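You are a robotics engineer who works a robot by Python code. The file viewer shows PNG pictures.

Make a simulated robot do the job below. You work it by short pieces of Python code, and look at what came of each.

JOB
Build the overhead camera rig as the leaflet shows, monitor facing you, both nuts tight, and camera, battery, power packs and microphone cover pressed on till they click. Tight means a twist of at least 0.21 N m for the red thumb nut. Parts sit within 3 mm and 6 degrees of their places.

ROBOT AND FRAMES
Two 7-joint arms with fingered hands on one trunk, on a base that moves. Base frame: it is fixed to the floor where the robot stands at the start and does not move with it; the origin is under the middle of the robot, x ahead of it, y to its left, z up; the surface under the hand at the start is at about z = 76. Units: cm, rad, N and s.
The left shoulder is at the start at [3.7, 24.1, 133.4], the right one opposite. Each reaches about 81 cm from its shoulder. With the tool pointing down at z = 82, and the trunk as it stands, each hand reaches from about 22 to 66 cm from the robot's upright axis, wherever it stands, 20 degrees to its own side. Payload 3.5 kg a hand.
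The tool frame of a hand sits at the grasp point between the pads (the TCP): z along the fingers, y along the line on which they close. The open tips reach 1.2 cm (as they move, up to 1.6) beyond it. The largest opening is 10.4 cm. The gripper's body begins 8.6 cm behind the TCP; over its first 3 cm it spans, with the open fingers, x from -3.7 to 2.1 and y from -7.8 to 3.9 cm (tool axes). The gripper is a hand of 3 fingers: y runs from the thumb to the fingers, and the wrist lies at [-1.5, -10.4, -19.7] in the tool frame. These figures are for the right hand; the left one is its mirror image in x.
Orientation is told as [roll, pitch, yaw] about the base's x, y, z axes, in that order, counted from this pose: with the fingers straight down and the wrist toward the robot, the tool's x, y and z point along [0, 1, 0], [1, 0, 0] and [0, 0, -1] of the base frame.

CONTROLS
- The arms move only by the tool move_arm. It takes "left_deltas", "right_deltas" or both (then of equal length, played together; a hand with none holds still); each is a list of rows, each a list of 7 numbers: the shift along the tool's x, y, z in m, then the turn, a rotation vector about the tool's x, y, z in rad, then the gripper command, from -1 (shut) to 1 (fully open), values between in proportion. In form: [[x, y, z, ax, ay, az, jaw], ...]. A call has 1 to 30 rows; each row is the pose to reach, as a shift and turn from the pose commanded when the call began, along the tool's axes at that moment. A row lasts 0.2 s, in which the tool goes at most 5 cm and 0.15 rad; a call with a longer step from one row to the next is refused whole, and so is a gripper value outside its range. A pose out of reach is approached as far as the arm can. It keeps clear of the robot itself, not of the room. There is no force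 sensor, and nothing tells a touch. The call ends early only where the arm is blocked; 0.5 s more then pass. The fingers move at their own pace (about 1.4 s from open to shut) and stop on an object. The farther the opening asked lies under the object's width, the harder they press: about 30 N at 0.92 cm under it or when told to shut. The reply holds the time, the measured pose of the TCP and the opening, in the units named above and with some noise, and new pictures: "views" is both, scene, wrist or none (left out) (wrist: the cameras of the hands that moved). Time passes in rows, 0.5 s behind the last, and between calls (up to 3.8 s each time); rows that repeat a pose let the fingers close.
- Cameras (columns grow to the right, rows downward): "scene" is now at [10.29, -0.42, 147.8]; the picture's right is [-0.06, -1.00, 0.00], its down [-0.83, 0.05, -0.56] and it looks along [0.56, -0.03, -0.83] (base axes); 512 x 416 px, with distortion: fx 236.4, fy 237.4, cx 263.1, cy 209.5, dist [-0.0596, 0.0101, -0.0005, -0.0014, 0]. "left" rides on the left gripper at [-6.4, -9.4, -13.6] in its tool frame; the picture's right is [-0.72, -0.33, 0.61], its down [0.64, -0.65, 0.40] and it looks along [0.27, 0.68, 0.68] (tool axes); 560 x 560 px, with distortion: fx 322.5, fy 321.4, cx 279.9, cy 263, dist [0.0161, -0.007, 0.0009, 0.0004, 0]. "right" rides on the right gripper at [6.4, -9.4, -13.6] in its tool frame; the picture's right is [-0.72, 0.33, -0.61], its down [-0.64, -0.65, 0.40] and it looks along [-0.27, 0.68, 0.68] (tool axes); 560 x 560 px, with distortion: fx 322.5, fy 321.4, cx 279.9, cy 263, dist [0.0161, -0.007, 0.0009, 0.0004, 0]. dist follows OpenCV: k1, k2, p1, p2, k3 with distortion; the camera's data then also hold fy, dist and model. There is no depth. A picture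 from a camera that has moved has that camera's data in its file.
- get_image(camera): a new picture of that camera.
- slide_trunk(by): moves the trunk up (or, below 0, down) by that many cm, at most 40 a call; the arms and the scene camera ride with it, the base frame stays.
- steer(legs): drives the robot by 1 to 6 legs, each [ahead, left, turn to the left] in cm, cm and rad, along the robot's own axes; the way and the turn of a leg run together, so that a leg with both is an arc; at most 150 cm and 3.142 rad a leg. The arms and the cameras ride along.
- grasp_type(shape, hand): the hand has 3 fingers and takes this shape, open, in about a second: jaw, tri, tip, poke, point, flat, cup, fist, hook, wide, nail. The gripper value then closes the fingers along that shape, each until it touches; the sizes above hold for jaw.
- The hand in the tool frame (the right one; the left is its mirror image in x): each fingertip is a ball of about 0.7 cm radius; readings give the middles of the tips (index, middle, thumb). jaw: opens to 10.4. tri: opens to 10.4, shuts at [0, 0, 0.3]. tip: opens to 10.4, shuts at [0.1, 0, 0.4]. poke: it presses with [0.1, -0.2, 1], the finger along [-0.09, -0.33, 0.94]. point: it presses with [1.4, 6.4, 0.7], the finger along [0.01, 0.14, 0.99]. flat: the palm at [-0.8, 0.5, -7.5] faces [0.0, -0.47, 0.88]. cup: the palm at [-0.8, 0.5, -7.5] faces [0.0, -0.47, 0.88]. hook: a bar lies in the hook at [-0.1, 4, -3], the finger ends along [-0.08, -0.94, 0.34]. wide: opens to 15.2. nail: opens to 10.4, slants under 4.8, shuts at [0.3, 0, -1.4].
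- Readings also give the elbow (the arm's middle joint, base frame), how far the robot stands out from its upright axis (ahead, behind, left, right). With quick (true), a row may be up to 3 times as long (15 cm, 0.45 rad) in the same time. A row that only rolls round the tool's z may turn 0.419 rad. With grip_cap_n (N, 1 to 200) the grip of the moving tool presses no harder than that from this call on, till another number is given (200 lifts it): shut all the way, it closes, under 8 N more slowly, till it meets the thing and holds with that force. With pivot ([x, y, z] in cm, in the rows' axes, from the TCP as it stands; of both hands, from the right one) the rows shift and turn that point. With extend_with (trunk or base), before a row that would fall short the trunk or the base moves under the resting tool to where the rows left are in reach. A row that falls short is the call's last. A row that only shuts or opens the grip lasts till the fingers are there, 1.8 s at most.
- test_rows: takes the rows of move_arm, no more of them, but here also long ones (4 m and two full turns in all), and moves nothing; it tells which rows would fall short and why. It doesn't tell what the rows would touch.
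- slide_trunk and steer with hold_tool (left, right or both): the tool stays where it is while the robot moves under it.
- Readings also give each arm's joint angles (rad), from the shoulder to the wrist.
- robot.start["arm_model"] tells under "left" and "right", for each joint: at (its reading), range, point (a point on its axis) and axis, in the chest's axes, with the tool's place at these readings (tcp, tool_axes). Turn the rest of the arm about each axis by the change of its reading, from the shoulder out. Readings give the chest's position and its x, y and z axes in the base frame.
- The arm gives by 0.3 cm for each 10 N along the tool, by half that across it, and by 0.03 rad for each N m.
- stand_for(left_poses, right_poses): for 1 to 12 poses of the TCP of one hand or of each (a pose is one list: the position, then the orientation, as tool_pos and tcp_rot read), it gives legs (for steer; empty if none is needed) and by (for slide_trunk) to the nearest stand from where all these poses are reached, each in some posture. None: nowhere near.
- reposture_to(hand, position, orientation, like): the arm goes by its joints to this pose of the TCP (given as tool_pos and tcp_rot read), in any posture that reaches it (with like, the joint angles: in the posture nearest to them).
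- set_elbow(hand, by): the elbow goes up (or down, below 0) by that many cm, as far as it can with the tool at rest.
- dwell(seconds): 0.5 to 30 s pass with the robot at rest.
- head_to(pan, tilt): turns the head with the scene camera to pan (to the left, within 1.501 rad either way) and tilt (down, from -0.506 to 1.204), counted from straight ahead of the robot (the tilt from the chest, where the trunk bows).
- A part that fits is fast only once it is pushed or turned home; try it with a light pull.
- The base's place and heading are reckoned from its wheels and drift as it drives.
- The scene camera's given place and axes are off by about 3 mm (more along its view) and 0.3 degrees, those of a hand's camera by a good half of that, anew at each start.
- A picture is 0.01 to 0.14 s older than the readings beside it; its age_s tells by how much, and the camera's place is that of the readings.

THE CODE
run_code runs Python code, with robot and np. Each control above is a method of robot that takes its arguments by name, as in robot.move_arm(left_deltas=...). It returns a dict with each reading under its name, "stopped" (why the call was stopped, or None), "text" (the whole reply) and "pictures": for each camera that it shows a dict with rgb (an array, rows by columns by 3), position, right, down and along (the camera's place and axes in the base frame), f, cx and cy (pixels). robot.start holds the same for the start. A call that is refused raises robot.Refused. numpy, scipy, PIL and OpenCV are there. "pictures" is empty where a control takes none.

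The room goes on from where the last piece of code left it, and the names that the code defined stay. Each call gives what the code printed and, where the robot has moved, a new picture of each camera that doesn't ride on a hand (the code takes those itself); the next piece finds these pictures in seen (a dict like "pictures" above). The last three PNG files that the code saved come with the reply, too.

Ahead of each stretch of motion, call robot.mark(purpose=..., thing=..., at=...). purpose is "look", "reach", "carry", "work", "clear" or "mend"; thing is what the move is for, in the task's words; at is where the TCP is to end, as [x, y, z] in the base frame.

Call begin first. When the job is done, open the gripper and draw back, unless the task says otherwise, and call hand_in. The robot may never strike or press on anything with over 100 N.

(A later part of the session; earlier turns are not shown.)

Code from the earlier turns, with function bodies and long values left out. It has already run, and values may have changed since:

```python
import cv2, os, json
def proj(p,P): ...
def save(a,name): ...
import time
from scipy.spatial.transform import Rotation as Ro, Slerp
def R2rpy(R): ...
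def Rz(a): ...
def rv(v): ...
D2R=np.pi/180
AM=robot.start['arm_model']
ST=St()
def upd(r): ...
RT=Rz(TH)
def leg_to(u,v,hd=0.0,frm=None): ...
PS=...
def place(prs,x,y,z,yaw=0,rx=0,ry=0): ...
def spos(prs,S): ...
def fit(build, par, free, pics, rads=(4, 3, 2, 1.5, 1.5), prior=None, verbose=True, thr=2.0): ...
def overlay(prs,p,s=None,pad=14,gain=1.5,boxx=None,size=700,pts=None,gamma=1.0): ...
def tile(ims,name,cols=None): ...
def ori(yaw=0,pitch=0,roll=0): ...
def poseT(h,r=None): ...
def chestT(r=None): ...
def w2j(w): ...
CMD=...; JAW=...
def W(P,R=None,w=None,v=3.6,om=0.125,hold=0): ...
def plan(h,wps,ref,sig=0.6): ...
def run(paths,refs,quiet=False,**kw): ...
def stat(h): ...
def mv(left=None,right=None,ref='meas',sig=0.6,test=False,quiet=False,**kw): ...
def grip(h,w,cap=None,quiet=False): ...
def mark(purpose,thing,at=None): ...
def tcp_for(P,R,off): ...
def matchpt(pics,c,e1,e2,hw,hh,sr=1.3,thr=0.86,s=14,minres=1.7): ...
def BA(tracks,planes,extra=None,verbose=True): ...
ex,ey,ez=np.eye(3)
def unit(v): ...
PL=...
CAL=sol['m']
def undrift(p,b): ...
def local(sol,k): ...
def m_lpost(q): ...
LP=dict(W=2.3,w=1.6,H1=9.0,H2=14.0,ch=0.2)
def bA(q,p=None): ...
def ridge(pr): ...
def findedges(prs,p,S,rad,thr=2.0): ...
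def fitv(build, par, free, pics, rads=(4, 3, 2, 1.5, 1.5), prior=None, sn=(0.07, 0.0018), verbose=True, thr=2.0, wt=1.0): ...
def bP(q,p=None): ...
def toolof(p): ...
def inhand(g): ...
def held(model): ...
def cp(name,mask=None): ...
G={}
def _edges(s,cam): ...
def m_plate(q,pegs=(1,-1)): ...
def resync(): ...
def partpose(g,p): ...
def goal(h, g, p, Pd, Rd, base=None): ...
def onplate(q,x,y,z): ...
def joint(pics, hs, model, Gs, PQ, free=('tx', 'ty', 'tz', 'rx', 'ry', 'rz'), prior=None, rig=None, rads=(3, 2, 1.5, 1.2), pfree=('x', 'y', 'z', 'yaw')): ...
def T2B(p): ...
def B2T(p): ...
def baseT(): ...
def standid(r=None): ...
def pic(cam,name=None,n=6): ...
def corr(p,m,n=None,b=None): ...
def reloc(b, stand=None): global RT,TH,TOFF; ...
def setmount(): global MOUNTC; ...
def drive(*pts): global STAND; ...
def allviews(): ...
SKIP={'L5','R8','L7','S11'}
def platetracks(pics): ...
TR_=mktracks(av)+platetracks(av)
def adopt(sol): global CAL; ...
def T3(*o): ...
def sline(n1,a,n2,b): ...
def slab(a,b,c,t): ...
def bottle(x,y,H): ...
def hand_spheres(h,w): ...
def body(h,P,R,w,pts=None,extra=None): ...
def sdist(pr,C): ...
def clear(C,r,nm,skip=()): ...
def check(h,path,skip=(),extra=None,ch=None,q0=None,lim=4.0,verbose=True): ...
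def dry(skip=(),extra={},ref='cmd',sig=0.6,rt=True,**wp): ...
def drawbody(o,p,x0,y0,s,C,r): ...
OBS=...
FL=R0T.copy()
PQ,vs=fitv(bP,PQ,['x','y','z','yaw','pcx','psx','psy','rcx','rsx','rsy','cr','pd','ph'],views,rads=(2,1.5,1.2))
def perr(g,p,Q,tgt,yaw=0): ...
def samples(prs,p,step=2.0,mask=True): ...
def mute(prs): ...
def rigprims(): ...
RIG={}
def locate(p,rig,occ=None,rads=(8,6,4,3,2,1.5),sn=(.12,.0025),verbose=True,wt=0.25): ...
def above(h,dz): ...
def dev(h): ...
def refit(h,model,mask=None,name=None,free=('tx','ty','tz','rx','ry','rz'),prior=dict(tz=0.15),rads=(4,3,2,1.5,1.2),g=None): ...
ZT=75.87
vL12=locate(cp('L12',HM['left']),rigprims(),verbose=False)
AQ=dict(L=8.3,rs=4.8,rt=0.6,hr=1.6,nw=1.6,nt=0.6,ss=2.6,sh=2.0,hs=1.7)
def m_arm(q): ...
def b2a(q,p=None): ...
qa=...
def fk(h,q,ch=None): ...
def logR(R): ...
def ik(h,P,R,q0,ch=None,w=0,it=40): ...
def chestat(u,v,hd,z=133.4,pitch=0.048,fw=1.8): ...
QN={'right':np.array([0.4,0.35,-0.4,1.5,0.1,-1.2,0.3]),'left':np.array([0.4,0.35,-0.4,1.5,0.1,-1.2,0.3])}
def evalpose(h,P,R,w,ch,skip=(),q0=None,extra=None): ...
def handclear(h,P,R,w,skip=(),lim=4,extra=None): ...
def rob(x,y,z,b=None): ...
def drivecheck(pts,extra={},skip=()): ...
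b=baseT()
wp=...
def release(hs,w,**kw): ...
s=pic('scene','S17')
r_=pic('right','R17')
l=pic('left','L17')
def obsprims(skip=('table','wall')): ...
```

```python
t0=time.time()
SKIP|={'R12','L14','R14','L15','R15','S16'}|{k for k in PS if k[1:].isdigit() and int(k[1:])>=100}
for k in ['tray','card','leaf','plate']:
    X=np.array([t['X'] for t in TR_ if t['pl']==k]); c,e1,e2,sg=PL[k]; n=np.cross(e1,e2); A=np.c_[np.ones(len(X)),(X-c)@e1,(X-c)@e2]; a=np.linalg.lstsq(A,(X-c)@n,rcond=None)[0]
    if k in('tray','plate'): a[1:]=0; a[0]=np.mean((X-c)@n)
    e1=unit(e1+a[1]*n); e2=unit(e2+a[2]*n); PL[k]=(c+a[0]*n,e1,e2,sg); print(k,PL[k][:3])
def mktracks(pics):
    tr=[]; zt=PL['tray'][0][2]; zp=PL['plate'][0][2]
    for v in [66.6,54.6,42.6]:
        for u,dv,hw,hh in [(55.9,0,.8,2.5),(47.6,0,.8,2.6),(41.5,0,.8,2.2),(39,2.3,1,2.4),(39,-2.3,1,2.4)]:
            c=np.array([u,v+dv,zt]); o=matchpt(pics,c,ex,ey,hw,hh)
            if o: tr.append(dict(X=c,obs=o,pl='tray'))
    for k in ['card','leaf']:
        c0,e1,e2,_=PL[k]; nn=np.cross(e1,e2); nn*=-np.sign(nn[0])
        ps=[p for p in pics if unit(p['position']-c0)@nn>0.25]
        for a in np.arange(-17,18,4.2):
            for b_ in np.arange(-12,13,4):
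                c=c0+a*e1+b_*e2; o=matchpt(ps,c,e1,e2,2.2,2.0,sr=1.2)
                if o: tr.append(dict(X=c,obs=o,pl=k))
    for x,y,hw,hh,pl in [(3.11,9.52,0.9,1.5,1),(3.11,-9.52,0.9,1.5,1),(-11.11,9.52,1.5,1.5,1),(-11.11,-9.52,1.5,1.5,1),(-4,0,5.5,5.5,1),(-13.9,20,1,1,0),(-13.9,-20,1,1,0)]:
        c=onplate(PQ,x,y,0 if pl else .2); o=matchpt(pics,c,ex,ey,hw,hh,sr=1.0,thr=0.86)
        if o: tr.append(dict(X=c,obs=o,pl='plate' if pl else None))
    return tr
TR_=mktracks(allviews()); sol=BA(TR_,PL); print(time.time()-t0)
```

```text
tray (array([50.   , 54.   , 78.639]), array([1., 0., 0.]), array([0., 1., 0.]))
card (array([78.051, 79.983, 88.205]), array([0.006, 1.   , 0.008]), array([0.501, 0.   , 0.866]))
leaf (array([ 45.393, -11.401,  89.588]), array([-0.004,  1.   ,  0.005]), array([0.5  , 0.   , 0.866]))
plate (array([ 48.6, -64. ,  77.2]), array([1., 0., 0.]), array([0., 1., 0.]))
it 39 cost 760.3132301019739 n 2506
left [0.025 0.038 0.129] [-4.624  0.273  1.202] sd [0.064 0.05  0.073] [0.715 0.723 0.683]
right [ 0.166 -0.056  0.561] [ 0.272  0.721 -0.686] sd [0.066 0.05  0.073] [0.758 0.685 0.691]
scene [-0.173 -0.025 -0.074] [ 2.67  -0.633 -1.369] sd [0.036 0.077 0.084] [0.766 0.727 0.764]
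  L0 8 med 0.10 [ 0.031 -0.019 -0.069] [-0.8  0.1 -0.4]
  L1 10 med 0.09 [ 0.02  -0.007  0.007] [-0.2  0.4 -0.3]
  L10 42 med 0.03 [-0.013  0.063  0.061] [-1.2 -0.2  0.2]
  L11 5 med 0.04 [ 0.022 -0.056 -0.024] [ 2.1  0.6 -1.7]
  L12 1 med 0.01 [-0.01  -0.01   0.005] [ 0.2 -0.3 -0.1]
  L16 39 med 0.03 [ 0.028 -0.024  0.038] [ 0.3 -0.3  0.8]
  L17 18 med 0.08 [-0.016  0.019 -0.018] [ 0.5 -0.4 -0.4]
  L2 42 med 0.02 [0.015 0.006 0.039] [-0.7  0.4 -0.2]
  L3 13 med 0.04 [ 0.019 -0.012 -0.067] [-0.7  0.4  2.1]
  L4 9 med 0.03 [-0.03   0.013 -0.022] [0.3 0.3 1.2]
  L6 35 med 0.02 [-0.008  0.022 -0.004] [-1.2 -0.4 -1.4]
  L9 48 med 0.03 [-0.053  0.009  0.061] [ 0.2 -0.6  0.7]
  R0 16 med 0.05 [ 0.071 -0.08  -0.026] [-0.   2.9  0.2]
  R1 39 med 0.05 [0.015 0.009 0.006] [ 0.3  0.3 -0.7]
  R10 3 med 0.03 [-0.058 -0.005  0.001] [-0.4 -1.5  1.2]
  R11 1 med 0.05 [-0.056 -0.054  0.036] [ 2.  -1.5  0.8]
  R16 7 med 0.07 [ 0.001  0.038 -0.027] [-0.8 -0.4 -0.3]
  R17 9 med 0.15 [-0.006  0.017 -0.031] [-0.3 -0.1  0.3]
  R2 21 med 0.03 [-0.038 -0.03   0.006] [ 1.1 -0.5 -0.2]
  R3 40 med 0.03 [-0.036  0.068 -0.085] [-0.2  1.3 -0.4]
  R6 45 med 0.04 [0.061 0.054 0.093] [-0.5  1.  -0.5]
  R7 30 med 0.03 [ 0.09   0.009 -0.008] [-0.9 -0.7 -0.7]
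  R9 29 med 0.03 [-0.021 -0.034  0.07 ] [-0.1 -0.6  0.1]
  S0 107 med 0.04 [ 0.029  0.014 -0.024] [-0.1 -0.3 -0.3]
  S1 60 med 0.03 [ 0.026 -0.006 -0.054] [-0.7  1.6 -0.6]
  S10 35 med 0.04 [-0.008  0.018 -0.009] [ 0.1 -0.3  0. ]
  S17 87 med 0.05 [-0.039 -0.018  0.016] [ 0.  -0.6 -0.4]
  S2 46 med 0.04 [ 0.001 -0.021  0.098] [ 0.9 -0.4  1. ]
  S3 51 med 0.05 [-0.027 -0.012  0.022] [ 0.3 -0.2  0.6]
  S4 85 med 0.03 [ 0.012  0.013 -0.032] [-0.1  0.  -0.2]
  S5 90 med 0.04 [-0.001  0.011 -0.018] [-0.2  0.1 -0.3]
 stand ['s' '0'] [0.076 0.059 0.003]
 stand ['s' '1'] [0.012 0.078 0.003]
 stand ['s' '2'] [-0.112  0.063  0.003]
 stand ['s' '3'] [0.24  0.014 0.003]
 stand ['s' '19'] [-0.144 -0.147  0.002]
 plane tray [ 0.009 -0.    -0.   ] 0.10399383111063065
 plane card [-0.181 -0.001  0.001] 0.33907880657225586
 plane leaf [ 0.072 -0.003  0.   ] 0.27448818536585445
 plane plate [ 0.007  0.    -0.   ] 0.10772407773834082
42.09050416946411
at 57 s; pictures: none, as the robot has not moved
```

```python
def adopt(sol,anchor=('s',3)):
    global CAL
    CAL=sol['m']; org={s_:[p for p in PS.values() if p['stand']==s_][0]['org'].copy() for s_ in sol['drift']}
    ba=sol['drift'][anchor]; oa=org[anchor]; g=lambda X:oa+Rz(-ba[2])@(X-[ba[0],ba[1],0]-oa)
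    for s_,b in sol['drift'].items():
        o=org[s_]; reloc(np.r_[(g(o+[b[0],b[1],0])-o)[:2],b[2]-ba[2]],s_)
    for t,X in zip(TR_,sol['X']): t['X']=g(X)
    setmount()
adopt(sol)
def handmask(p,w=None,pad=2):
    h=p['cam']; P,R=toolof(p); w=p['r'][h+'_width'] if w is None else w
    C,r,nm=body(h,P,R,w); m=np.zeros(p['rgb'].shape[:2],np.uint8)
    for c,rr,n in zip(C,r,nm):
        if n not in('finger','thumb'): continue
        z=np.linalg.norm(c-p['position']); u,v=proj(p,c); cv2.circle(m,(int(u),int(v)),int(rr*p['f']/z*1.05+pad),1,-1)
    poly=np.array([(560,222),(400,183),(355,188),(345,262),(300,320),(300,370),(380,385),(425,365),(470,450),(560,525)])
    if h=='left': poly[:,0]=560-poly[:,0]
    cv2.fillPoly(m,[poly.astype(np.int32)],1); p['mask']=m; return p
r17=handmask(cp('R17'))
qa.update(ss=2.6,sh=2.0,hs=1.7)
qa=fit(b2a,qa,['x1','y1','a1','x2','y2','a2'],[r17],rads=(5,4,3,2))
qa=fit(b2a,qa,['x1','y1','a1','x2','y2','a2','L','rs','hr','nw','ss','sh','hs','rt','nt'],[r17],rads=(3,2,1.5,1.5),prior=dict(rt=.2,nt=.2,sh=.3))
tile([overlay(b2a(qa),r17,boxx=(0,370,200,560),size=1000,gain=1.1),np.dstack([r17['mask']*120]*3).astype(np.uint8)//2+(r17['rgb']*0.7).astype(np.uint8)],'a.png')
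```

```text
left [ -6.411  -9.295 -13.536] [0.078 0.064 0.085] 17
right [  6.214  -8.96  -13.319] [0.077 0.083 0.079] 16
fit: x1=73.713(0.013), y1=-24.831(0.012), a1=0.286(0.003), x2=75.526(0.008), y2=-12.803(0.015), a2=0.177(0.002) | rms 0.48 n 397
fit: x1=73.788(0.027), y1=-24.876(0.012), a1=0.271(0.003), x2=75.588(0.030), y2=-12.754(0.023), a2=0.181(0.002), L=8.447(0.030), rs=4.765(0.019), hr=1.830(0.011), nw=1.768(0.015), ss=2.735(0.019), sh=1.969(0.097), hs=1.703(0.024), rt=0.257(0.094), nt=0.543(0.090) | rms 0.18 n 403
at 57 s; pictures: a.png
```

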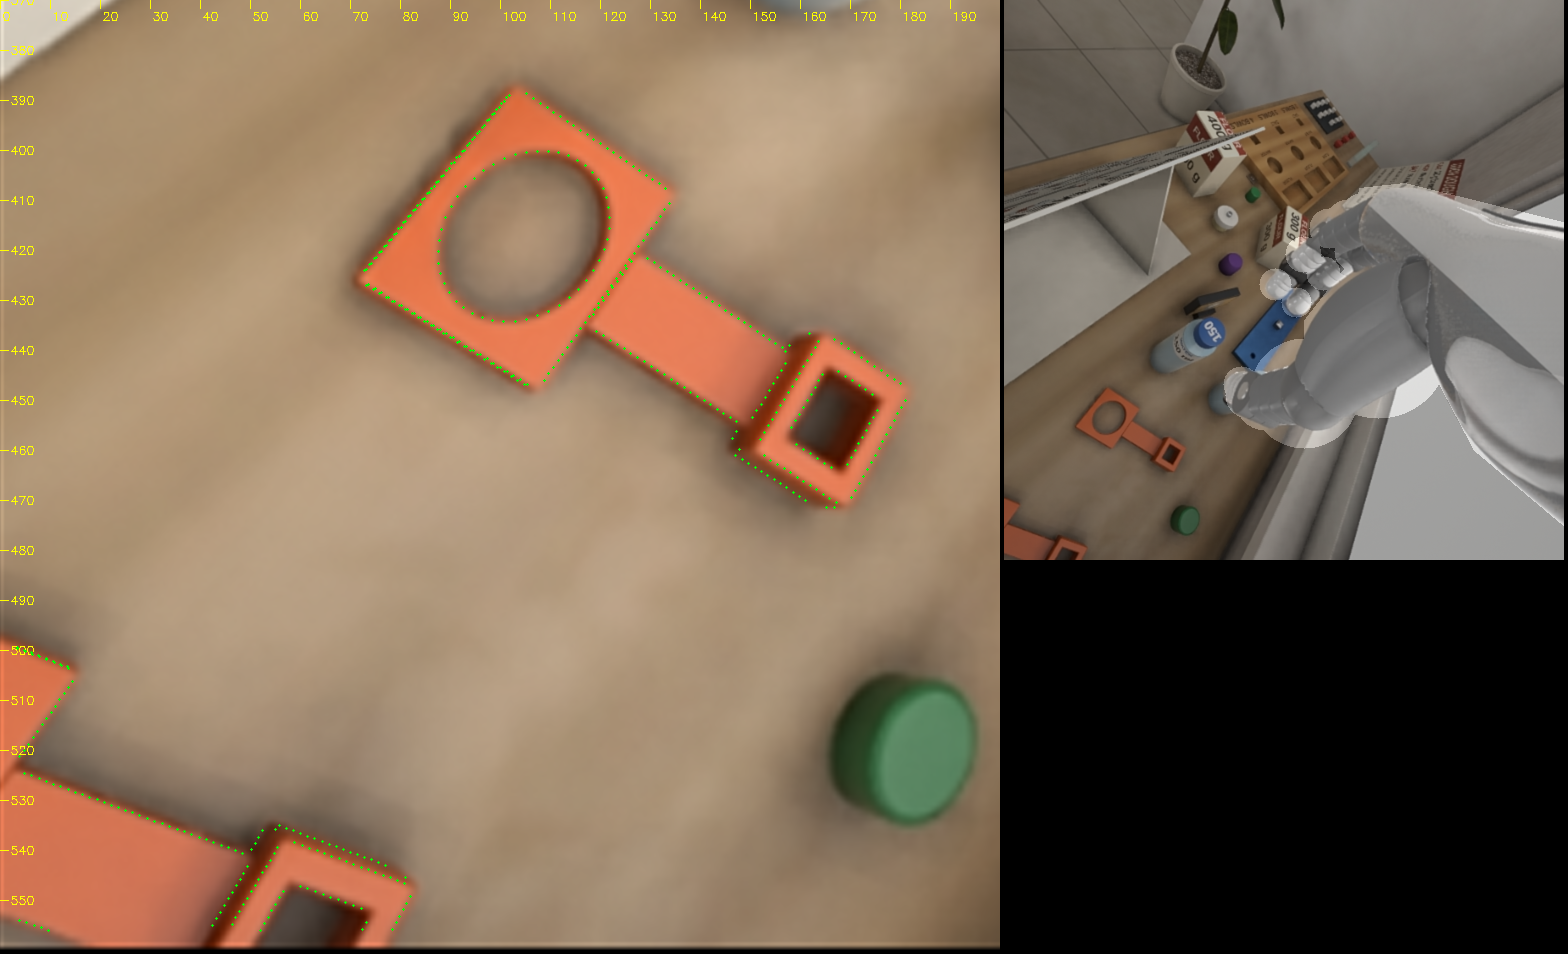

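```python
def gpose(x,y,z,yaw,h,off=0.25,pitch=0,tilt=0):
    R=ori(yaw)@rv([pitch,0,0])@rv([0,tilt,0]); return tcp_for([x,y,z],R,[-off if h=='right' else off,0,0]),R
Pg,Rg=gpose(qa['x1'],qa['y1'],ZT+1.5,qa['a1']+np.pi/2,'right')
wp=dict(right=[W(Pg+[0,0,22],Rg),W(Pg+[0,0,5],v=3)])
dry(right=wp['right']+[W(Pg)],skip=('table','arm1'));
```

```text
right n 14 end [ 73.547 -24.943  77.37 ] rpy [  0.    0.  105.5] ikerr 3.92 q [-0.02  1.1  -0.68  0.77  2.67 -0.86 -2.11] elb [ 59. -39. 118.] | b180 2.2(cam@13)
arm-arm 36.1
right hand would fall short: row 13, 14 (row 13: joint 1, 3 at its end (1 is at the shoulder); short by 1.9 cm and 0.0 rad; another posture of the arm reaches the last pose; with extend_with the robot looks for a place from which the rows are in reach)
at 57 s; pictures: scene
```

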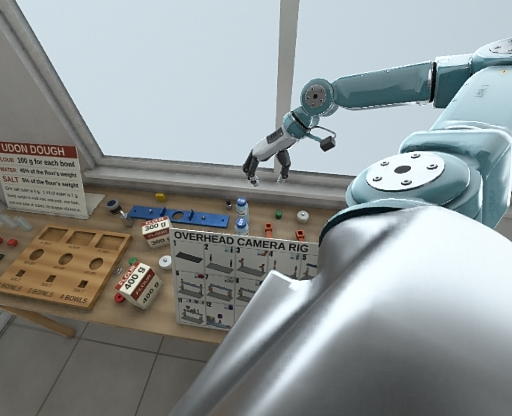

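```python
def iksim(h,path,ch=None,q0=None,every=1):
    q=np.array(q0 if q0 is not None else ST.r[h+'_joint angles']); ch=ch or chestT(); out=[]
    for P,R,w in path[::every]+[path[-1]]:
        q,e=ik(h,P,R,q,ch); out.append((q,e,fk(h,q,ch)[2]))
    return out
def family(h,P,R,ch=None,n=60,seed=0):
    rng=np.random.default_rng(seed); lo,hi=np.array(AM[h]['range']).T; out=[]
    for i in range(n):
        q0=QN[h]+rng.normal(size=7)*[.5,.5,.9,.3,.9,.3,.9]; q,e=ik(h,P,R,q0,ch,it=60)
        if e<0.05 and all(np.abs(q-a).max()>0.2 for a in out): out.append(q)
    return sorted(out,key=lambda q:q[2])
def margin(h,q):
    lo,hi=np.array(AM[h]['range']).T; m=np.minimum(q-lo,hi-q); return m.min(),int(m.argmin())+1
def jcheck(h,q1,w=None,extra=None,skip=(),q0=None):
    q0=np.array(ST.r[h+'_joint angles']) if q0 is None else q0; worst={}; tr=[]
    for t in np.linspace(0,1,21):
        P,R,pts,_=fk(h,q0+(q1-q0)*t); tr.append(P)
        for k,(d,n) in clear(*body(h,P,R,JAW[h] if w is None else w,pts,extra),skip).items():
            if k not in worst or d<worst[k][0]: worst[k]=(d,n,round(t,2))
    return ', '.join('%s %.1f(%s@%s)'%(k,*v) for k,v in sorted(worst.items(),key=lambda a:a[1][0])[:3]),np.array(tr)
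Ph=Pg+[0,0,27]
Pp,Rp=gpose(53,-46,77.16+9+1.5,np.pi/2,'right')
full=plan('right',[W(Pg),W(Pg+[0,0,20]),W([66,-43,101],Rp),W(Pp+[0,0,9]),W(Pp)],(Ph,Rg))
for q in family('right',Ph,Rg):
    w_,o=check('right',full,('table','arm1','postL'),q0=q,verbose=False)
    print(np.round(q,2),'elb',np.round(fk('right',q)[2][3]),'err %.2f'%max(a[1] for a in o),'marg %.2f j%d'%min(margin('right',a[0]) for a in o),'leaf %.1f'%w_['leaflet'][0],'end',np.round(o[-1][0],2),'|',jcheck('right',q)[0])
```

```text
[ 1.66  2.03 -1.89  1.65  2.18 -1.06 -1.34] elb [ 56. -51. 132.] err 4.84 marg 0.01 j3 leaf 6.3 end [-1.01  0.05  1.09  1.73  1.63 -1.34 -1.77] | wall 9.7(wrist@1.0), leaflet 12.1(finger@0.0), b180 16.0(thumb@1.0)
[ 1.18  1.98 -1.66  1.65  2.48 -0.9  -1.53] elb [ 58. -49. 137.] err 4.84 marg 0.01 j3 leaf 6.3 end [-1.01  0.05  1.09  1.73  1.63 -1.34 -1.77] | wall 9.7(wrist@1.0), leaflet 12.1(finger@0.0), b180 16.0(thumb@1.0)
[ 0.98  1.98 -1.55  1.65 -0.53  0.85  1.52] elb [ 58. -48. 139.] err 1.39 marg 0.01 j2 leaf 6.3 end [ 1.57  2.56 -2.56  1.74 -0.66  0.67  1.03] | wall 6.7(finger@0.45), leaflet 12.1(finger@0.0), b180 16.0(thumb@1.0)
[ 0.93  1.98 -1.53  1.65  2.64 -0.84 -1.64] elb [ 58. -48. 139.] err 4.84 marg 0.01 j3 leaf 6.3 end [-1.01  0.05  1.09  1.73  1.63 -1.34 -1.77] | wall 9.7(wrist@1.0), leaflet 12.1(finger@0.0), b180 16.0(thumb@1.0)
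[-0.06  2.11 -1.1   1.65  0.4   0.81  0.82] elb [ 61. -38. 146.] err 0.01 marg 0.24 j3 leaf 6.3 end [ 0.23  1.57 -2.32  1.73  1.35  1.14 -0.42] | wall 7.3(finger@0.55), leaflet 12.1(finger@0.0), b180 16.0(thumb@1.0)
[-0.33  2.19 -1.04  1.65  0.69  0.91  0.62] elb [ 62. -34. 147.] err 0.01 marg 0.38 j1 leaf 6.3 end [-0.13  1.57 -1.96  1.73  1.35  1.14 -0.42] | wall 7.3(finger@0.55), leaflet 12.1(finger@0.0), b180 16.0(thumb@1.0)
[-0.57  2.28 -1.02  1.65  0.94  1.04  0.46] elb [ 63. -29. 147.] err 1.29 marg 0.01 j1 leaf 6.3 end [-0.03  1.57 -2.07  1.73  1.35  1.14 -0.42] | wall 7.0(finger@0.6), leaflet 12.1(finger@0.0), b180 16.0(thumb@1.0)
[-0.65  0.9   1.03  1.65  1.68 -1.54 -1.16] elb [ 54. -49. 119.] err 0.01 marg 0.10 j1 leaf 6.3 end [-0.93  0.01  1.17  1.73  1.55 -1.43 -1.77] | wall 9.7(wrist@1.0), leaflet 10.2(finger@0.45), b120 15.5(finger@0.85)
[-0.34  0.77  1.04  1.65  1.46 -1.8  -1.16] elb [ 53. -44. 114.] err 0.01 marg 0.18 j6 leaf 3.4 end [-0.69 -0.06  1.4   1.73  1.34 -1.69 -1.8 ] | wall 9.6(wrist@0.95), leaflet 11.0(upper@0.95), b180 16.0(thumb@1.0)
[-0.13  0.69  1.08  1.65  1.28 -1.99 -1.2 ] elb [ 53. -40. 112.] err 0.01 marg 0.01 j6 leaf 1.6 end [-0.56 -0.07  1.53  1.73  1.23 -1.83 -1.84] | leaflet 6.6(upper@1.0), wall 9.4(wrist@0.95), postL 15.7(upper@1.0)
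[-1.04  1.02  1.09  1.65  1.92 -1.28 -1.22] elb [ 55. -51. 126.] err 0.01 marg 0.01 j1 leaf 6.3 end [-1.01  0.05  1.09  1.73  1.63 -1.34 -1.77] | leaflet 7.5(finger@0.5), wall 9.7(wrist@1.0), b120 13.2(finger@0.8)
[ 1.51  0.47  1.82  1.65 -1.27 -1.99 -2.83] elb [ 61. -13. 130.] err 7.70 marg 0.01 j7 leaf 3.2 end [ 0.6   0.54  2.52  1.67 -0.78 -2.   -2.99] | wall -1.5(finger@0.75), leaflet 12.1(finger@0.0), b180 16.0(thumb@1.0)
at 57 s; pictures: none, as the robot has not moved
```

```python
def repos(h,P,R,q):
    r=upd(robot.reposture_to(hand=h,position=[float(x) for x in T2B(P)],orientation=[float(x) for x in R2rpy(RT@R)],like=[float(x) for x in q])); CMD[h]=(np.array(P,float),R); stat(h); return r
qs=np.array([-0.52,0.85,1.03,1.65,1.59,-1.65,-1.15])
for dz in (27,22,18):
    q1,e=ik('right',Pg+[0,0,dz],Rg,qs); s_,tr=jcheck('right',q1); print(dz,np.round(q1,2),s_,tr[::4].round().tolist())
q1,e=ik('right',Pg+[0,0,24],Rg,qs)
repos('right',Pg+[0,0,24],Rg,q1)
dry(right=[W(Pg+[0,0,5],v=3),W(Pg)],skip=('table','arm1'));
```

```text
27 [-0.52  0.85  1.02  1.65  1.59 -1.65 -1.15] wall 9.7(wrist@0.95), leaflet 11.2(finger@0.4), b180 16.0(thumb@1.0) [[66.0, -13.0, 109.0], [65.0, -7.0, 111.0], [65.0, -3.0, 111.0], [66.0, -3.0, 111.0], [70.0, -10.0, 108.0], [74.0, -25.0, 104.0]]
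22 [-0.5   0.8   0.92  1.58  1.54 -1.56 -1.25] wall 9.6(wrist@0.95), leaflet 10.8(finger@0.45), b120 12.6(finger@0.85) [[66.0, -13.0, 109.0], [66.0, -7.0, 110.0], [65.0, -2.0, 110.0], [67.0, -2.0, 108.0], [71.0, -9.0, 104.0], [74.0, -25.0, 99.0]]
18 [-0.46  0.77  0.84  1.5   1.51 -1.49 -1.34] wall 9.4(wrist@0.95), b120 9.7(finger@0.85), leaflet 11.0(finger@0.45) [[66.0, -13.0, 109.0], [66.0, -7.0, 110.0], [66.0, -2.0, 109.0], [68.0, -2.0, 107.0], [72.0, -9.0, 102.0], [74.0, -25.0, 95.0]]
right t=60.9 [ 73.541 -25.007 101.41 ] rpy [ -0.115   0.057 105.606] dev [-0.007 -0.064  0.04 ] drot(mrad) [-0. -2.  2.] w 4.76 elb [ 53. -47. 116.] q [-0.51  0.82  0.96  1.61  1.56 -1.59 -1.21]
right n 10 end [ 73.547 -24.943  77.37 ] rpy [  0.    0.  105.5] ikerr 0.01 q [-0.08  0.68  0.51  0.77  1.42 -1.26 -1.88] elb [ 54. -38. 111.] | b180 2.2(cam@9)
arm-arm 36.1
every row is in reach
at 61 s; pictures: scene
```

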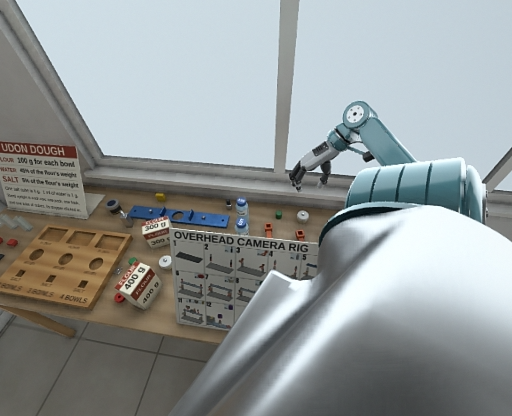

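```python
r18=handmask(pic('right','R18'))
mv(right=[W(Pg+[0,0,5],w=5.0,v=3.2)],ref='cmd')
r19=handmask(pic('right','R19'))
qb,vv=fitv(b2a,qa,['x1','y1','a1','x2','y2','a2','L','rs','hr','nw','ss','sh','hs','rt','nt'],[r17,r18,r19,vL12],rads=(5,3,2,1.5,1.5),prior=dict(rt=.3,nt=.3,sh=.3),wt=0.4)
tile([overlay(b2a(qb),vv[2],size=1000,gain=1.1),overlay(obsprims(),r18,boxx=(0,0,560,560),size=800,gain=1.1)],'a.png')
```

```text
right t=63.0 [ 73.635 -24.892  82.35 ] rpy [ -0.115   0.057 105.721] dev [ 0.087  0.051 -0.02 ] drot(mrad) [-0. -2.  4.] w 5.0 elb [ 52. -42. 112.] q [-0.23  0.7   0.59  1.07  1.43 -1.32 -1.68]
fit: x1=73.750(0.051), y1=-24.818(0.052), a1=0.262(0.002), x2=75.566(0.055), y2=-12.724(0.062), a2=0.188(0.003), L=8.514(0.018), rs=4.756(0.012), hr=1.786(0.007), nw=1.786(0.014), ss=2.745(0.015), sh=1.949(0.033), hs=1.695(0.020), rt=0.719(0.020), nt=0.745(0.025) | rms 0.11 n 1912
    R17 [-0.023  0.     0.057] [0.1 0.7 1. ]
    R18 [ 0.057  0.008 -0.027] [ 0.5  1.2 -1.4]
    R19 [-0.03  -0.008 -0.032] [ 1.   1.2 -0.2]
    L12 [0.007 0.005 0.002] [ 0.1  0.1 -0.1]
at 63 s; pictures: scene, a.png
```

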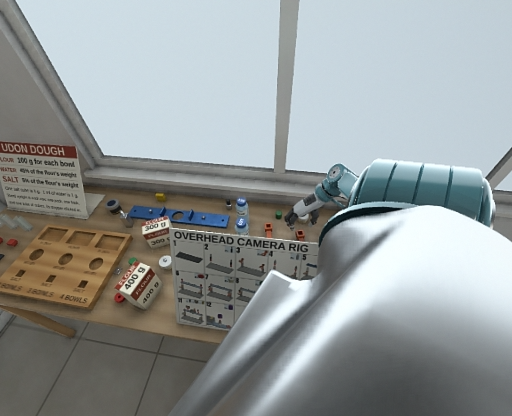

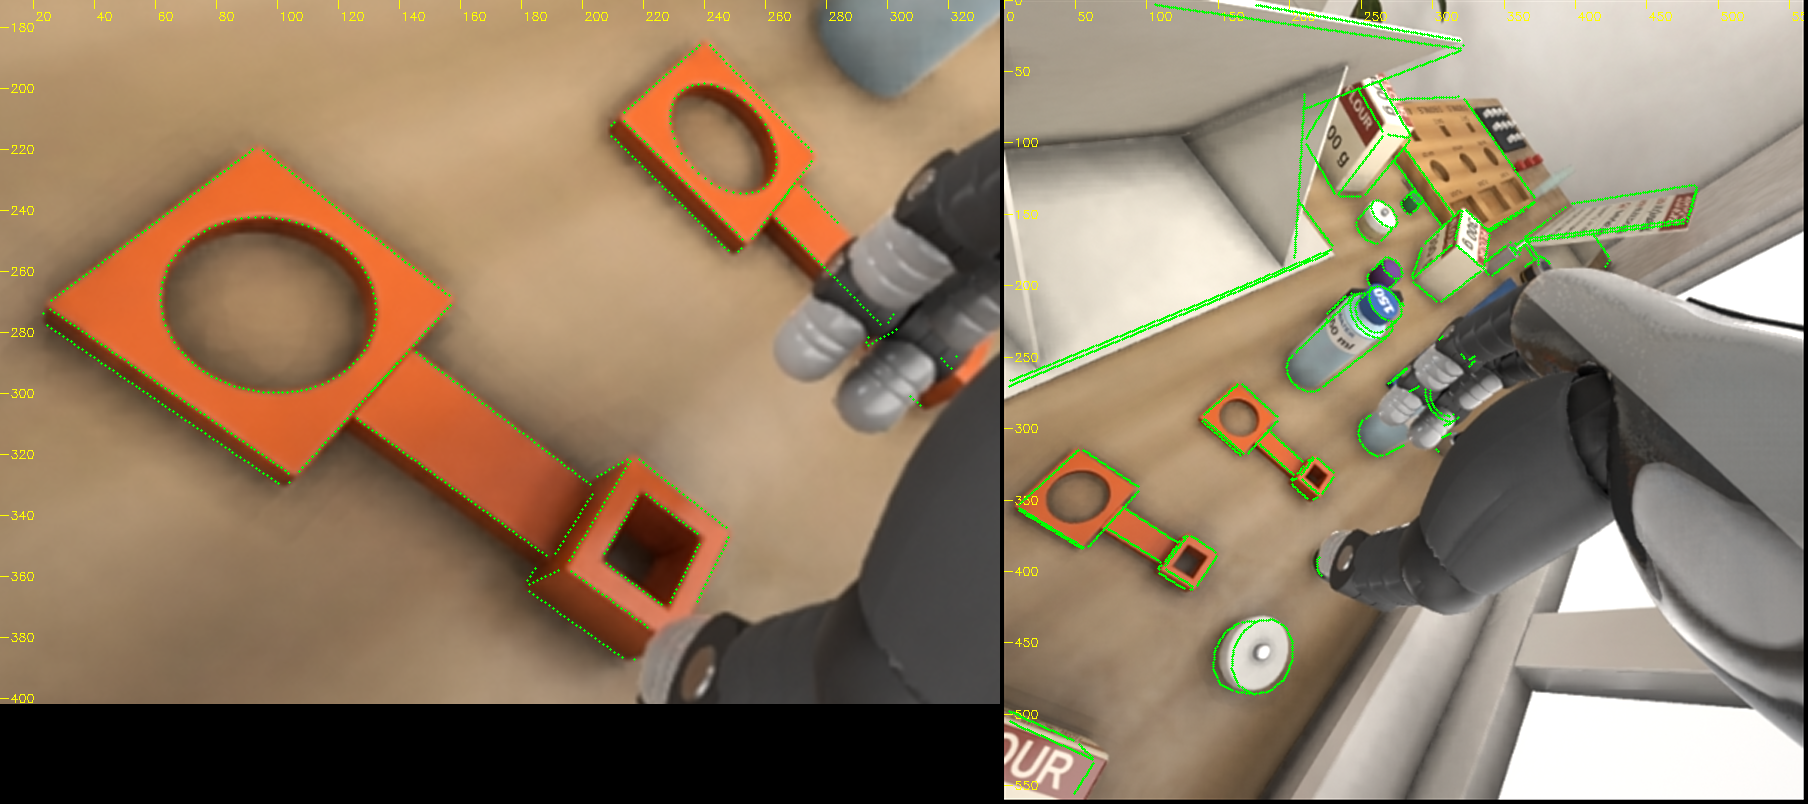

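```python
AQ={k:qb[k] for k in AQ}; qa=qb
def aim(h,v,Pd,Rd):
    P,R=toolof(v); Pc,Rc=CMD[h]; D=Rd@R.T
    return Pd+(Pc-P),D@Rc
Pg,Rg=gpose(qa['x1'],qa['y1'],ZT+1.5,qa['a1']+np.pi/2,'right')
Pc,Rc=aim('right',vv[2],Pg,Rg); print(Pc-Pg)
mv(right=[W(Pc+[0,0,2.5],Rc,4.6,v=2),W(Pc,v=1.5)],ref='cmd')
grip('right',0.8,cap=25)
def guess(p,Pp,Rp,base={}):
    P,R=toolof(p); t=R.T@(np.array(Pp,float)-P); M=R.T@Rp@FL.T; yaw=np.arctan2(M[1,0],M[0,0]); a=Ro.from_matrix(M@Rz(-yaw)).as_rotvec()
    return dict(base,tx=t[0],ty=t[1],tz=t[2],rx=a[0],ry=a[1],rz=yaw+a[2])
def seeheld(h,model,g,name=None,prior=dict(tz=0.05),rads=(4,3,2,1.5,1.2),free=('tx','ty','tz','rx','ry','rz')):
    p=handmask(pic(h,name)); return fit(held(model),g,list(free),[p],prior=prior,rads=rads),p
p=handmask(pic('right','R20')); g0=guess(p,[qa['x1'],qa['y1'],ZT],Rz(qa['a1']),AQ); print({k:round(g0[k],3) for k in ['tx','ty','tz','rx','ry','rz']})
g1=fit(held(m_arm),g0,['tx','ty','tz','rx','ry','rz'],[p],prior=dict(tz=0.05))
save(overlay(held(m_arm)(g1,p),p,size=1000,pad=40,gain=1.1),'a.png')
```

```text
[-0.085 -0.112  0.059]
right t=64.3 [ 73.457 -24.919  77.42 ] rpy [  0.057   0.    105.205] dev [ 0.032  0.076 -0.009] drot(mrad) [-0.  0.  5.] w 4.62 elb [ 53. -38. 110.] q [-0.09  0.68  0.52  0.79  1.41 -1.26 -1.86]
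right t=65.7 [ 73.489 -24.934  77.45 ] rpy [  0.057   0.115 105.091] dev [0.065 0.061 0.021] drot(mrad) [-2. -0.  3.] w 2.06 elb [ 53. -38. 110.] q [-0.09  0.68  0.52  0.8   1.41 -1.26 -1.86]
tips [[0.59, 1.71, 0.41], [-1.09, 1.78, 0.33], [0.01, -1.96, 0.33]]
{'tx': np.float64(-0.237), 'ty': np.float64(-0.103), 'tz': np.float64(1.613), 'rx': np.float64(-0.002), 'ry': np.float64(0.0), 'rz': np.float64(1.573)}
fit: tx=-0.267(0.004), ty=0.020(0.022), tz=1.458(0.032), rx=-0.120(0.005), ry=-0.002(0.004), rz=1.566(0.002) | rms 0.31 n 518
at 66 s; pictures: scene, a.png
```

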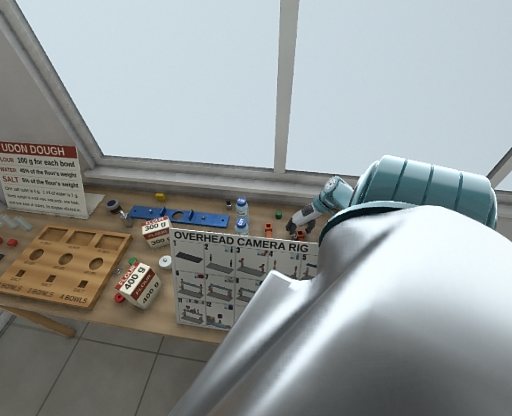

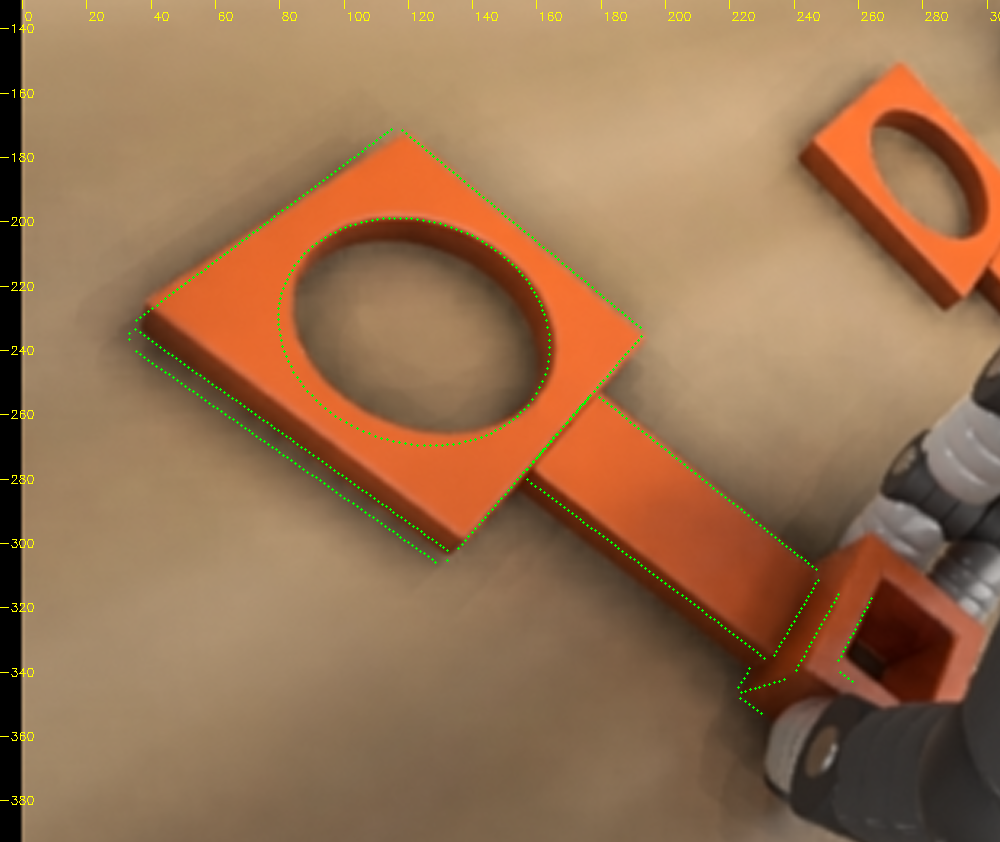

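```python
def handmask(p,w=None,pad=1,fingers=True):
    h=p['cam']; P,R=toolof(p); tips=np.array(p['r'][h+'_fingertips']); m=np.zeros(p['rgb'].shape[:2],np.uint8); sx=1 if h=='right' else -1
    t=-tips[2,1]; tf=tips[:2,1].mean()
    S=[(0,-t,0.25,0.72),(0,-t-0.55,-0.9,0.82),(0.1*sx,-t-0.9,-2.2,0.85),(0.2*sx,-t*0.72-1.7,-3.5,1.05),(0.2*sx,-(t+3.8)/2-0.55,-5.0,1.45),(0.3*sx,-3.4,-7.2,1.6)]
    if fingers: S+=[tuple(s) for s in hand_spheres(h,2*(tf-0.7))[8:18]]
    for s_ in S:
        c=P+R@np.array(s_[:3]); z=np.linalg.norm(c-p['position']); u,v=proj(p,c); cv2.circle(m,(int(u),int(v)),int(s_[3]*p['f']/z+pad),1,-1)
    poly=np.array([(560,222),(400,183),(355,188),(350,262),(310,310),(300,360),(380,385),(425,365),(470,450),(560,525)])
    if h=='left': poly[:,0]=560-poly[:,0]
    cv2.fillPoly(m,[poly.astype(np.int32)],1); p['mask']=m; return p
def score(prs,p,rad=2):
    S=samples(prs,p); q_,nr,w=findedges(prs,p,S,rad); X,_=spos(prs,S); e=((proj(p,X)-q_)*nr).sum(1)
    return float(np.sum(w**2*np.exp(-0.5*(e/0.6)**2))/np.sum(S[:,4]))
def mfit(build,g,free,pics,starts,prior=None,rads=(4,3,2,1.5,1.2)):
    best=None
    for s_ in starts:
        g2=dict(g)
        for k,v in s_.items(): g2[k]=g2[k]+v
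        g2=fit(build,g2,list(free),pics,rads=rads,prior=prior,verbose=False); sc=np.mean([score(build(g2,p),p) for p in pics])
        if best is None or sc>best[0]: best=(sc,g2)
    print('score %.2f'%best[0],{k:round(float(best[1][k]),3) for k in free}); return best[1]
SIX=('tx','ty','tz','rx','ry','rz')
def fitheld(p,model,g,prior=dict(tz=0.05,rx=0.03,ry=0.03),free=SIX,d=0.25):
    p=handmask(p,fingers=False)
    return mfit(held(model),g,free,[p],[{},{'ty':d},{'ty':-d},{'tx':d},{'tx':-d}],prior)
g1=fitheld(p,m_arm,g0)
tile([overlay(held(m_arm)(g1,p),p,size=1000,pad=40,gain=1.1),np.dstack([p['mask']*120]*3).astype(np.uint8)//2+(p['rgb']*0.7).astype(np.uint8)],'a.png')
```

```text
score 0.86 {'tx': -0.28, 'ty': -0.029, 'tz': 1.5, 'rx': 0.001, 'ry': 0.002, 'rz': 1.583}
at 66 s; pictures: a.png
```

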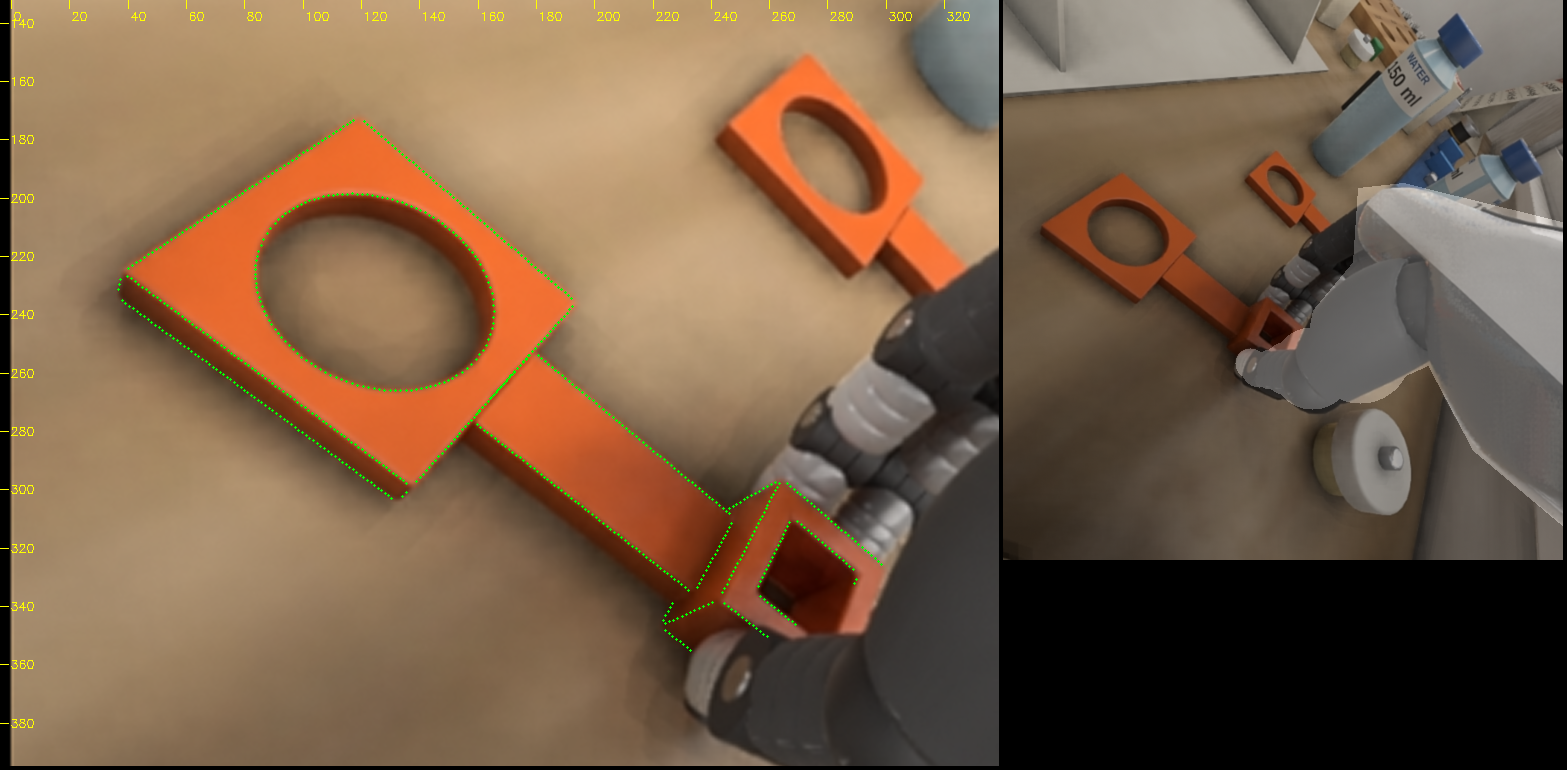

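```python
G['right']=g1
def heldsph(g,pts):
    t,M=inhand(g); return [tuple(t+M@np.array(p[:3]))+(p[3],) for p in pts]
ARMS=[(0,0,1,1.6),(-3,0,.4,1),(-5,0,.4,1)]+[(-8.5+a,b_,.4,.8) for a in(-1.9,0,1.9) for b_ in(-1.9,0,1.9)]
def tool_for(g,Pd,Rd):
    t,M=inhand(g); R=Rd@M.T; return np.array(Pd,float)-R@t,R
Pt,Rt=tool_for(g1,onplate(PQ,0,18.5,15.5),Rz(PQ['yaw']))
P0=CMD['right'][0]
wp=[W(P0+[0,0,3],v=2),W(P0+[0,0,19.5]),W([68,-43,98],ori(1.65)),W(Pt+[0,0,2],Rt),W(Pt,v=2)]
OBS.pop('arm1',None)
pa=dry(right=wp+[W(Pt-[0,0,6.5])],extra={'right':heldsph(g1,ARMS)},skip=('table',))
o=iksim('right',pa['right']); print(min(margin('right',a[0]) for a in o))
```

```text
right n 21 end [ 52.798 -46.016  87.657] rpy [-0.1 -0.  90.6] ikerr 0.01 q [-0.84 -0.02  1.25  1.73  1.48 -1.53 -1.78] elb [ 28. -51. 114.] | postL -2.4(held@19), b180 2.2(cam@0)
arm-arm 36.1
every row is in reach
(np.float64(0.2054323002626992), 1)
at 66 s; pictures: scene
```

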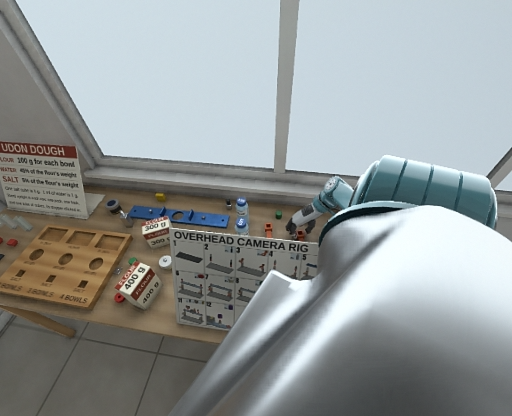

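```python
mark('carry','orange lamp arm onto the left post',Pt-[0,0,6.5])
mv(right=wp,ref='cmd')
```

```text
right t=69.7 [ 52.699 -46.102  94.22 ] rpy [-0.344  0.229 90.538] dev [-0.099 -0.085  0.063] drot(mrad) [-4. -4. -0.] w 2.01 elb [ 27. -52. 116.] q [-0.92 -0.03  1.35  1.91  1.57 -1.61 -1.64]
at 70 s; pictures: scene
```

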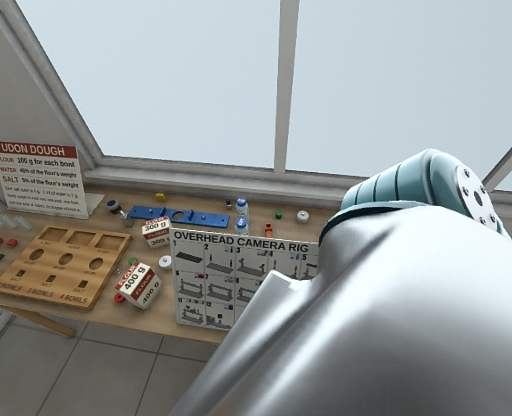

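```python
p=pic('right','R21'); G['right']=g=fitheld(p,m_arm,G['right'])
def b_post(q,p_): return place(m_lpost(LP),q['x'],q['y'],q['z'],q['yaw'],q['rx'],q['ry'])+mute(held(m_arm)(g,p_))
v=locate(handmask(cp('R21')),bP(PQ)+RIG['postL'],held(m_arm)(g,p))
perr(g,v,PQ,(0,18.5,14)); handmask(v,fingers=False)
tile([overlay(rigprims()+held(m_arm)(g,v),v,boxx=(140,280,320,440),size=1000,gain=1.1),overlay(rigprims()+held(m_arm)(g,v),v,boxx=(0,0,560,560),size=800,gain=1.1)],'a.png')
```

```text
score 0.79 {'tx': -0.312, 'ty': -0.063, 'tz': 1.511, 'rx': 0.008, 'ry': -0.004, 'rz': 1.555}
fit:  | rms 0.10 n 479
    R21 [-0.056  0.012 -0.032] [1.5 0.7 3.3]
right part rel. target [-0.045 -0.049  1.579] deg [-0.578 -0.429  1.518]
at 70 s; pictures: a.png
```

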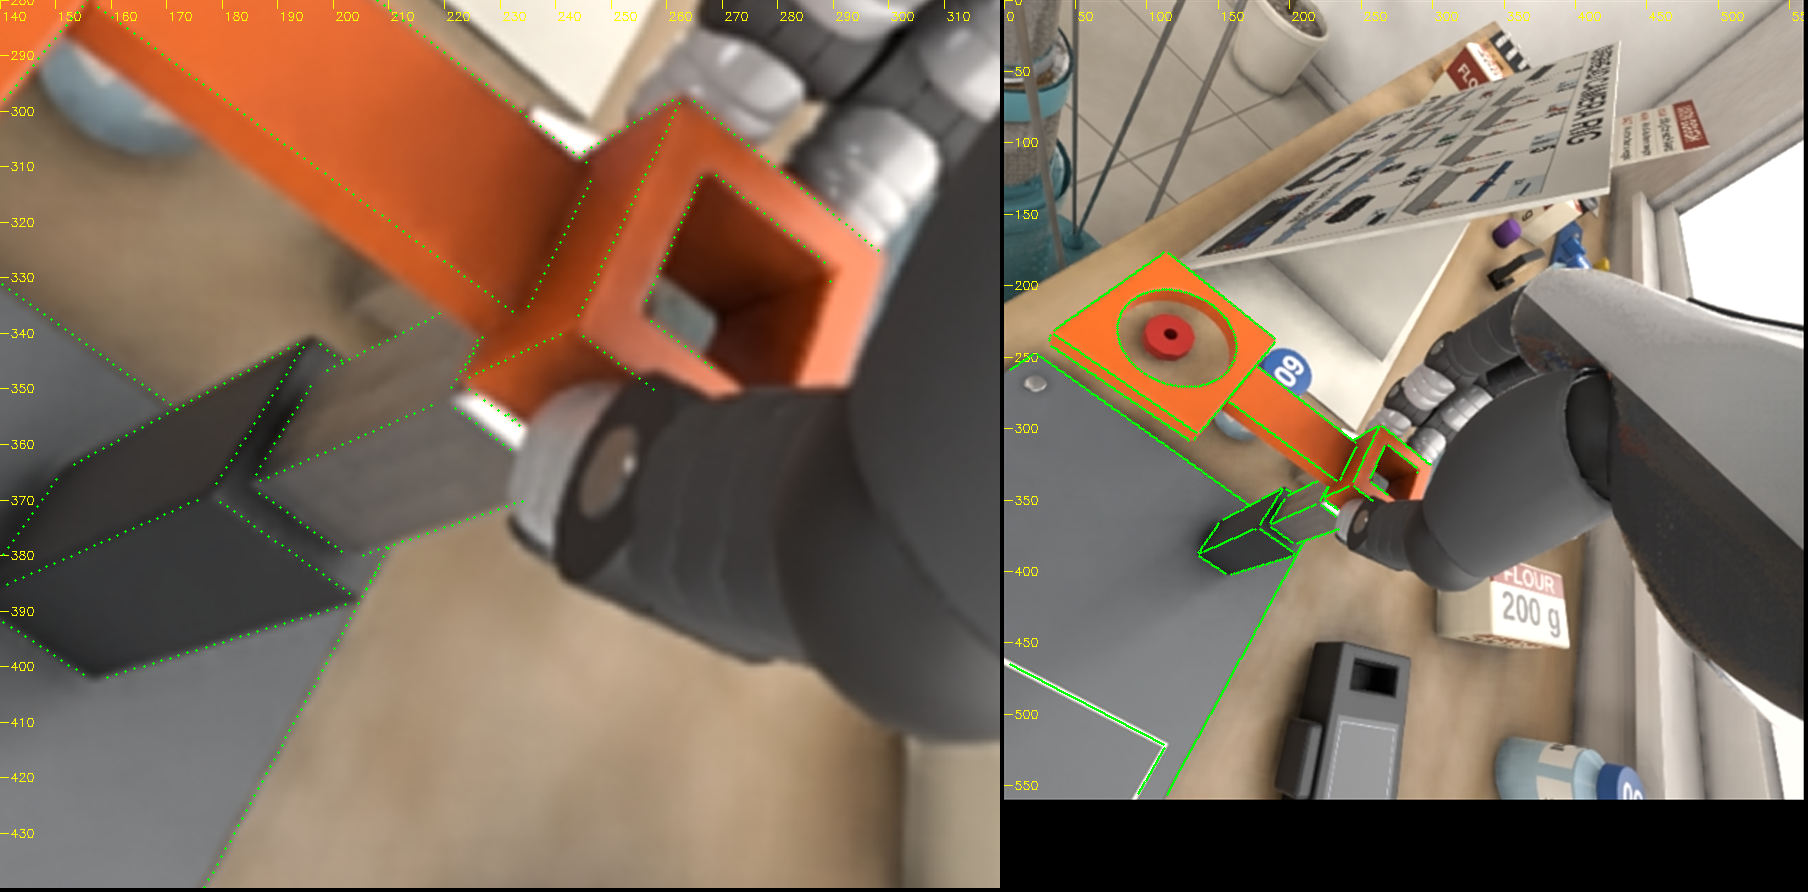

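```python
TG={'right':goal('right',g,v,onplate(PQ,0,18.5,9),Rz(PQ['yaw']))}; h='right'
print(TG[h][0]-CMD[h][0],R2rpy(TG[h][1])/D2R); d0=dev(h)
mv(right=[W(above(h,5.6),TG[h][1],v=0.8,hold=0.5),W(above(h,3.8),v=0.6)],ref='cmd')
print(dev(h)-d0)
p=pic('right','R22'); g2=fitheld(p,m_arm,g)
save(overlay(rigprims()+held(m_arm)(g2,p),p,boxx=(140,260,320,420),size=1000,gain=1.1),'a.png')
```

```text
[ 0.057  0.04  -6.577] [ 0.309 -0.606 89.042]
right t=71.3 [ 52.806 -46.005  91.39 ] rpy [ 0.229 -0.344 89.105] dev [-0.05  -0.029  0.009] drot(mrad) [-5. -1.  1.] w 2.01 elb [ 27. -51. 115.] q [-0.88 -0.03  1.31  1.83  1.53 -1.58 -1.68]
[ 0.05   0.056 -0.053]
score 0.82 {'tx': -0.316, 'ty': -0.059, 'tz': 1.518, 'rx': 0.011, 'ry': -0.001, 'rz': 1.553}
at 71 s; pictures: scene, a.png
```

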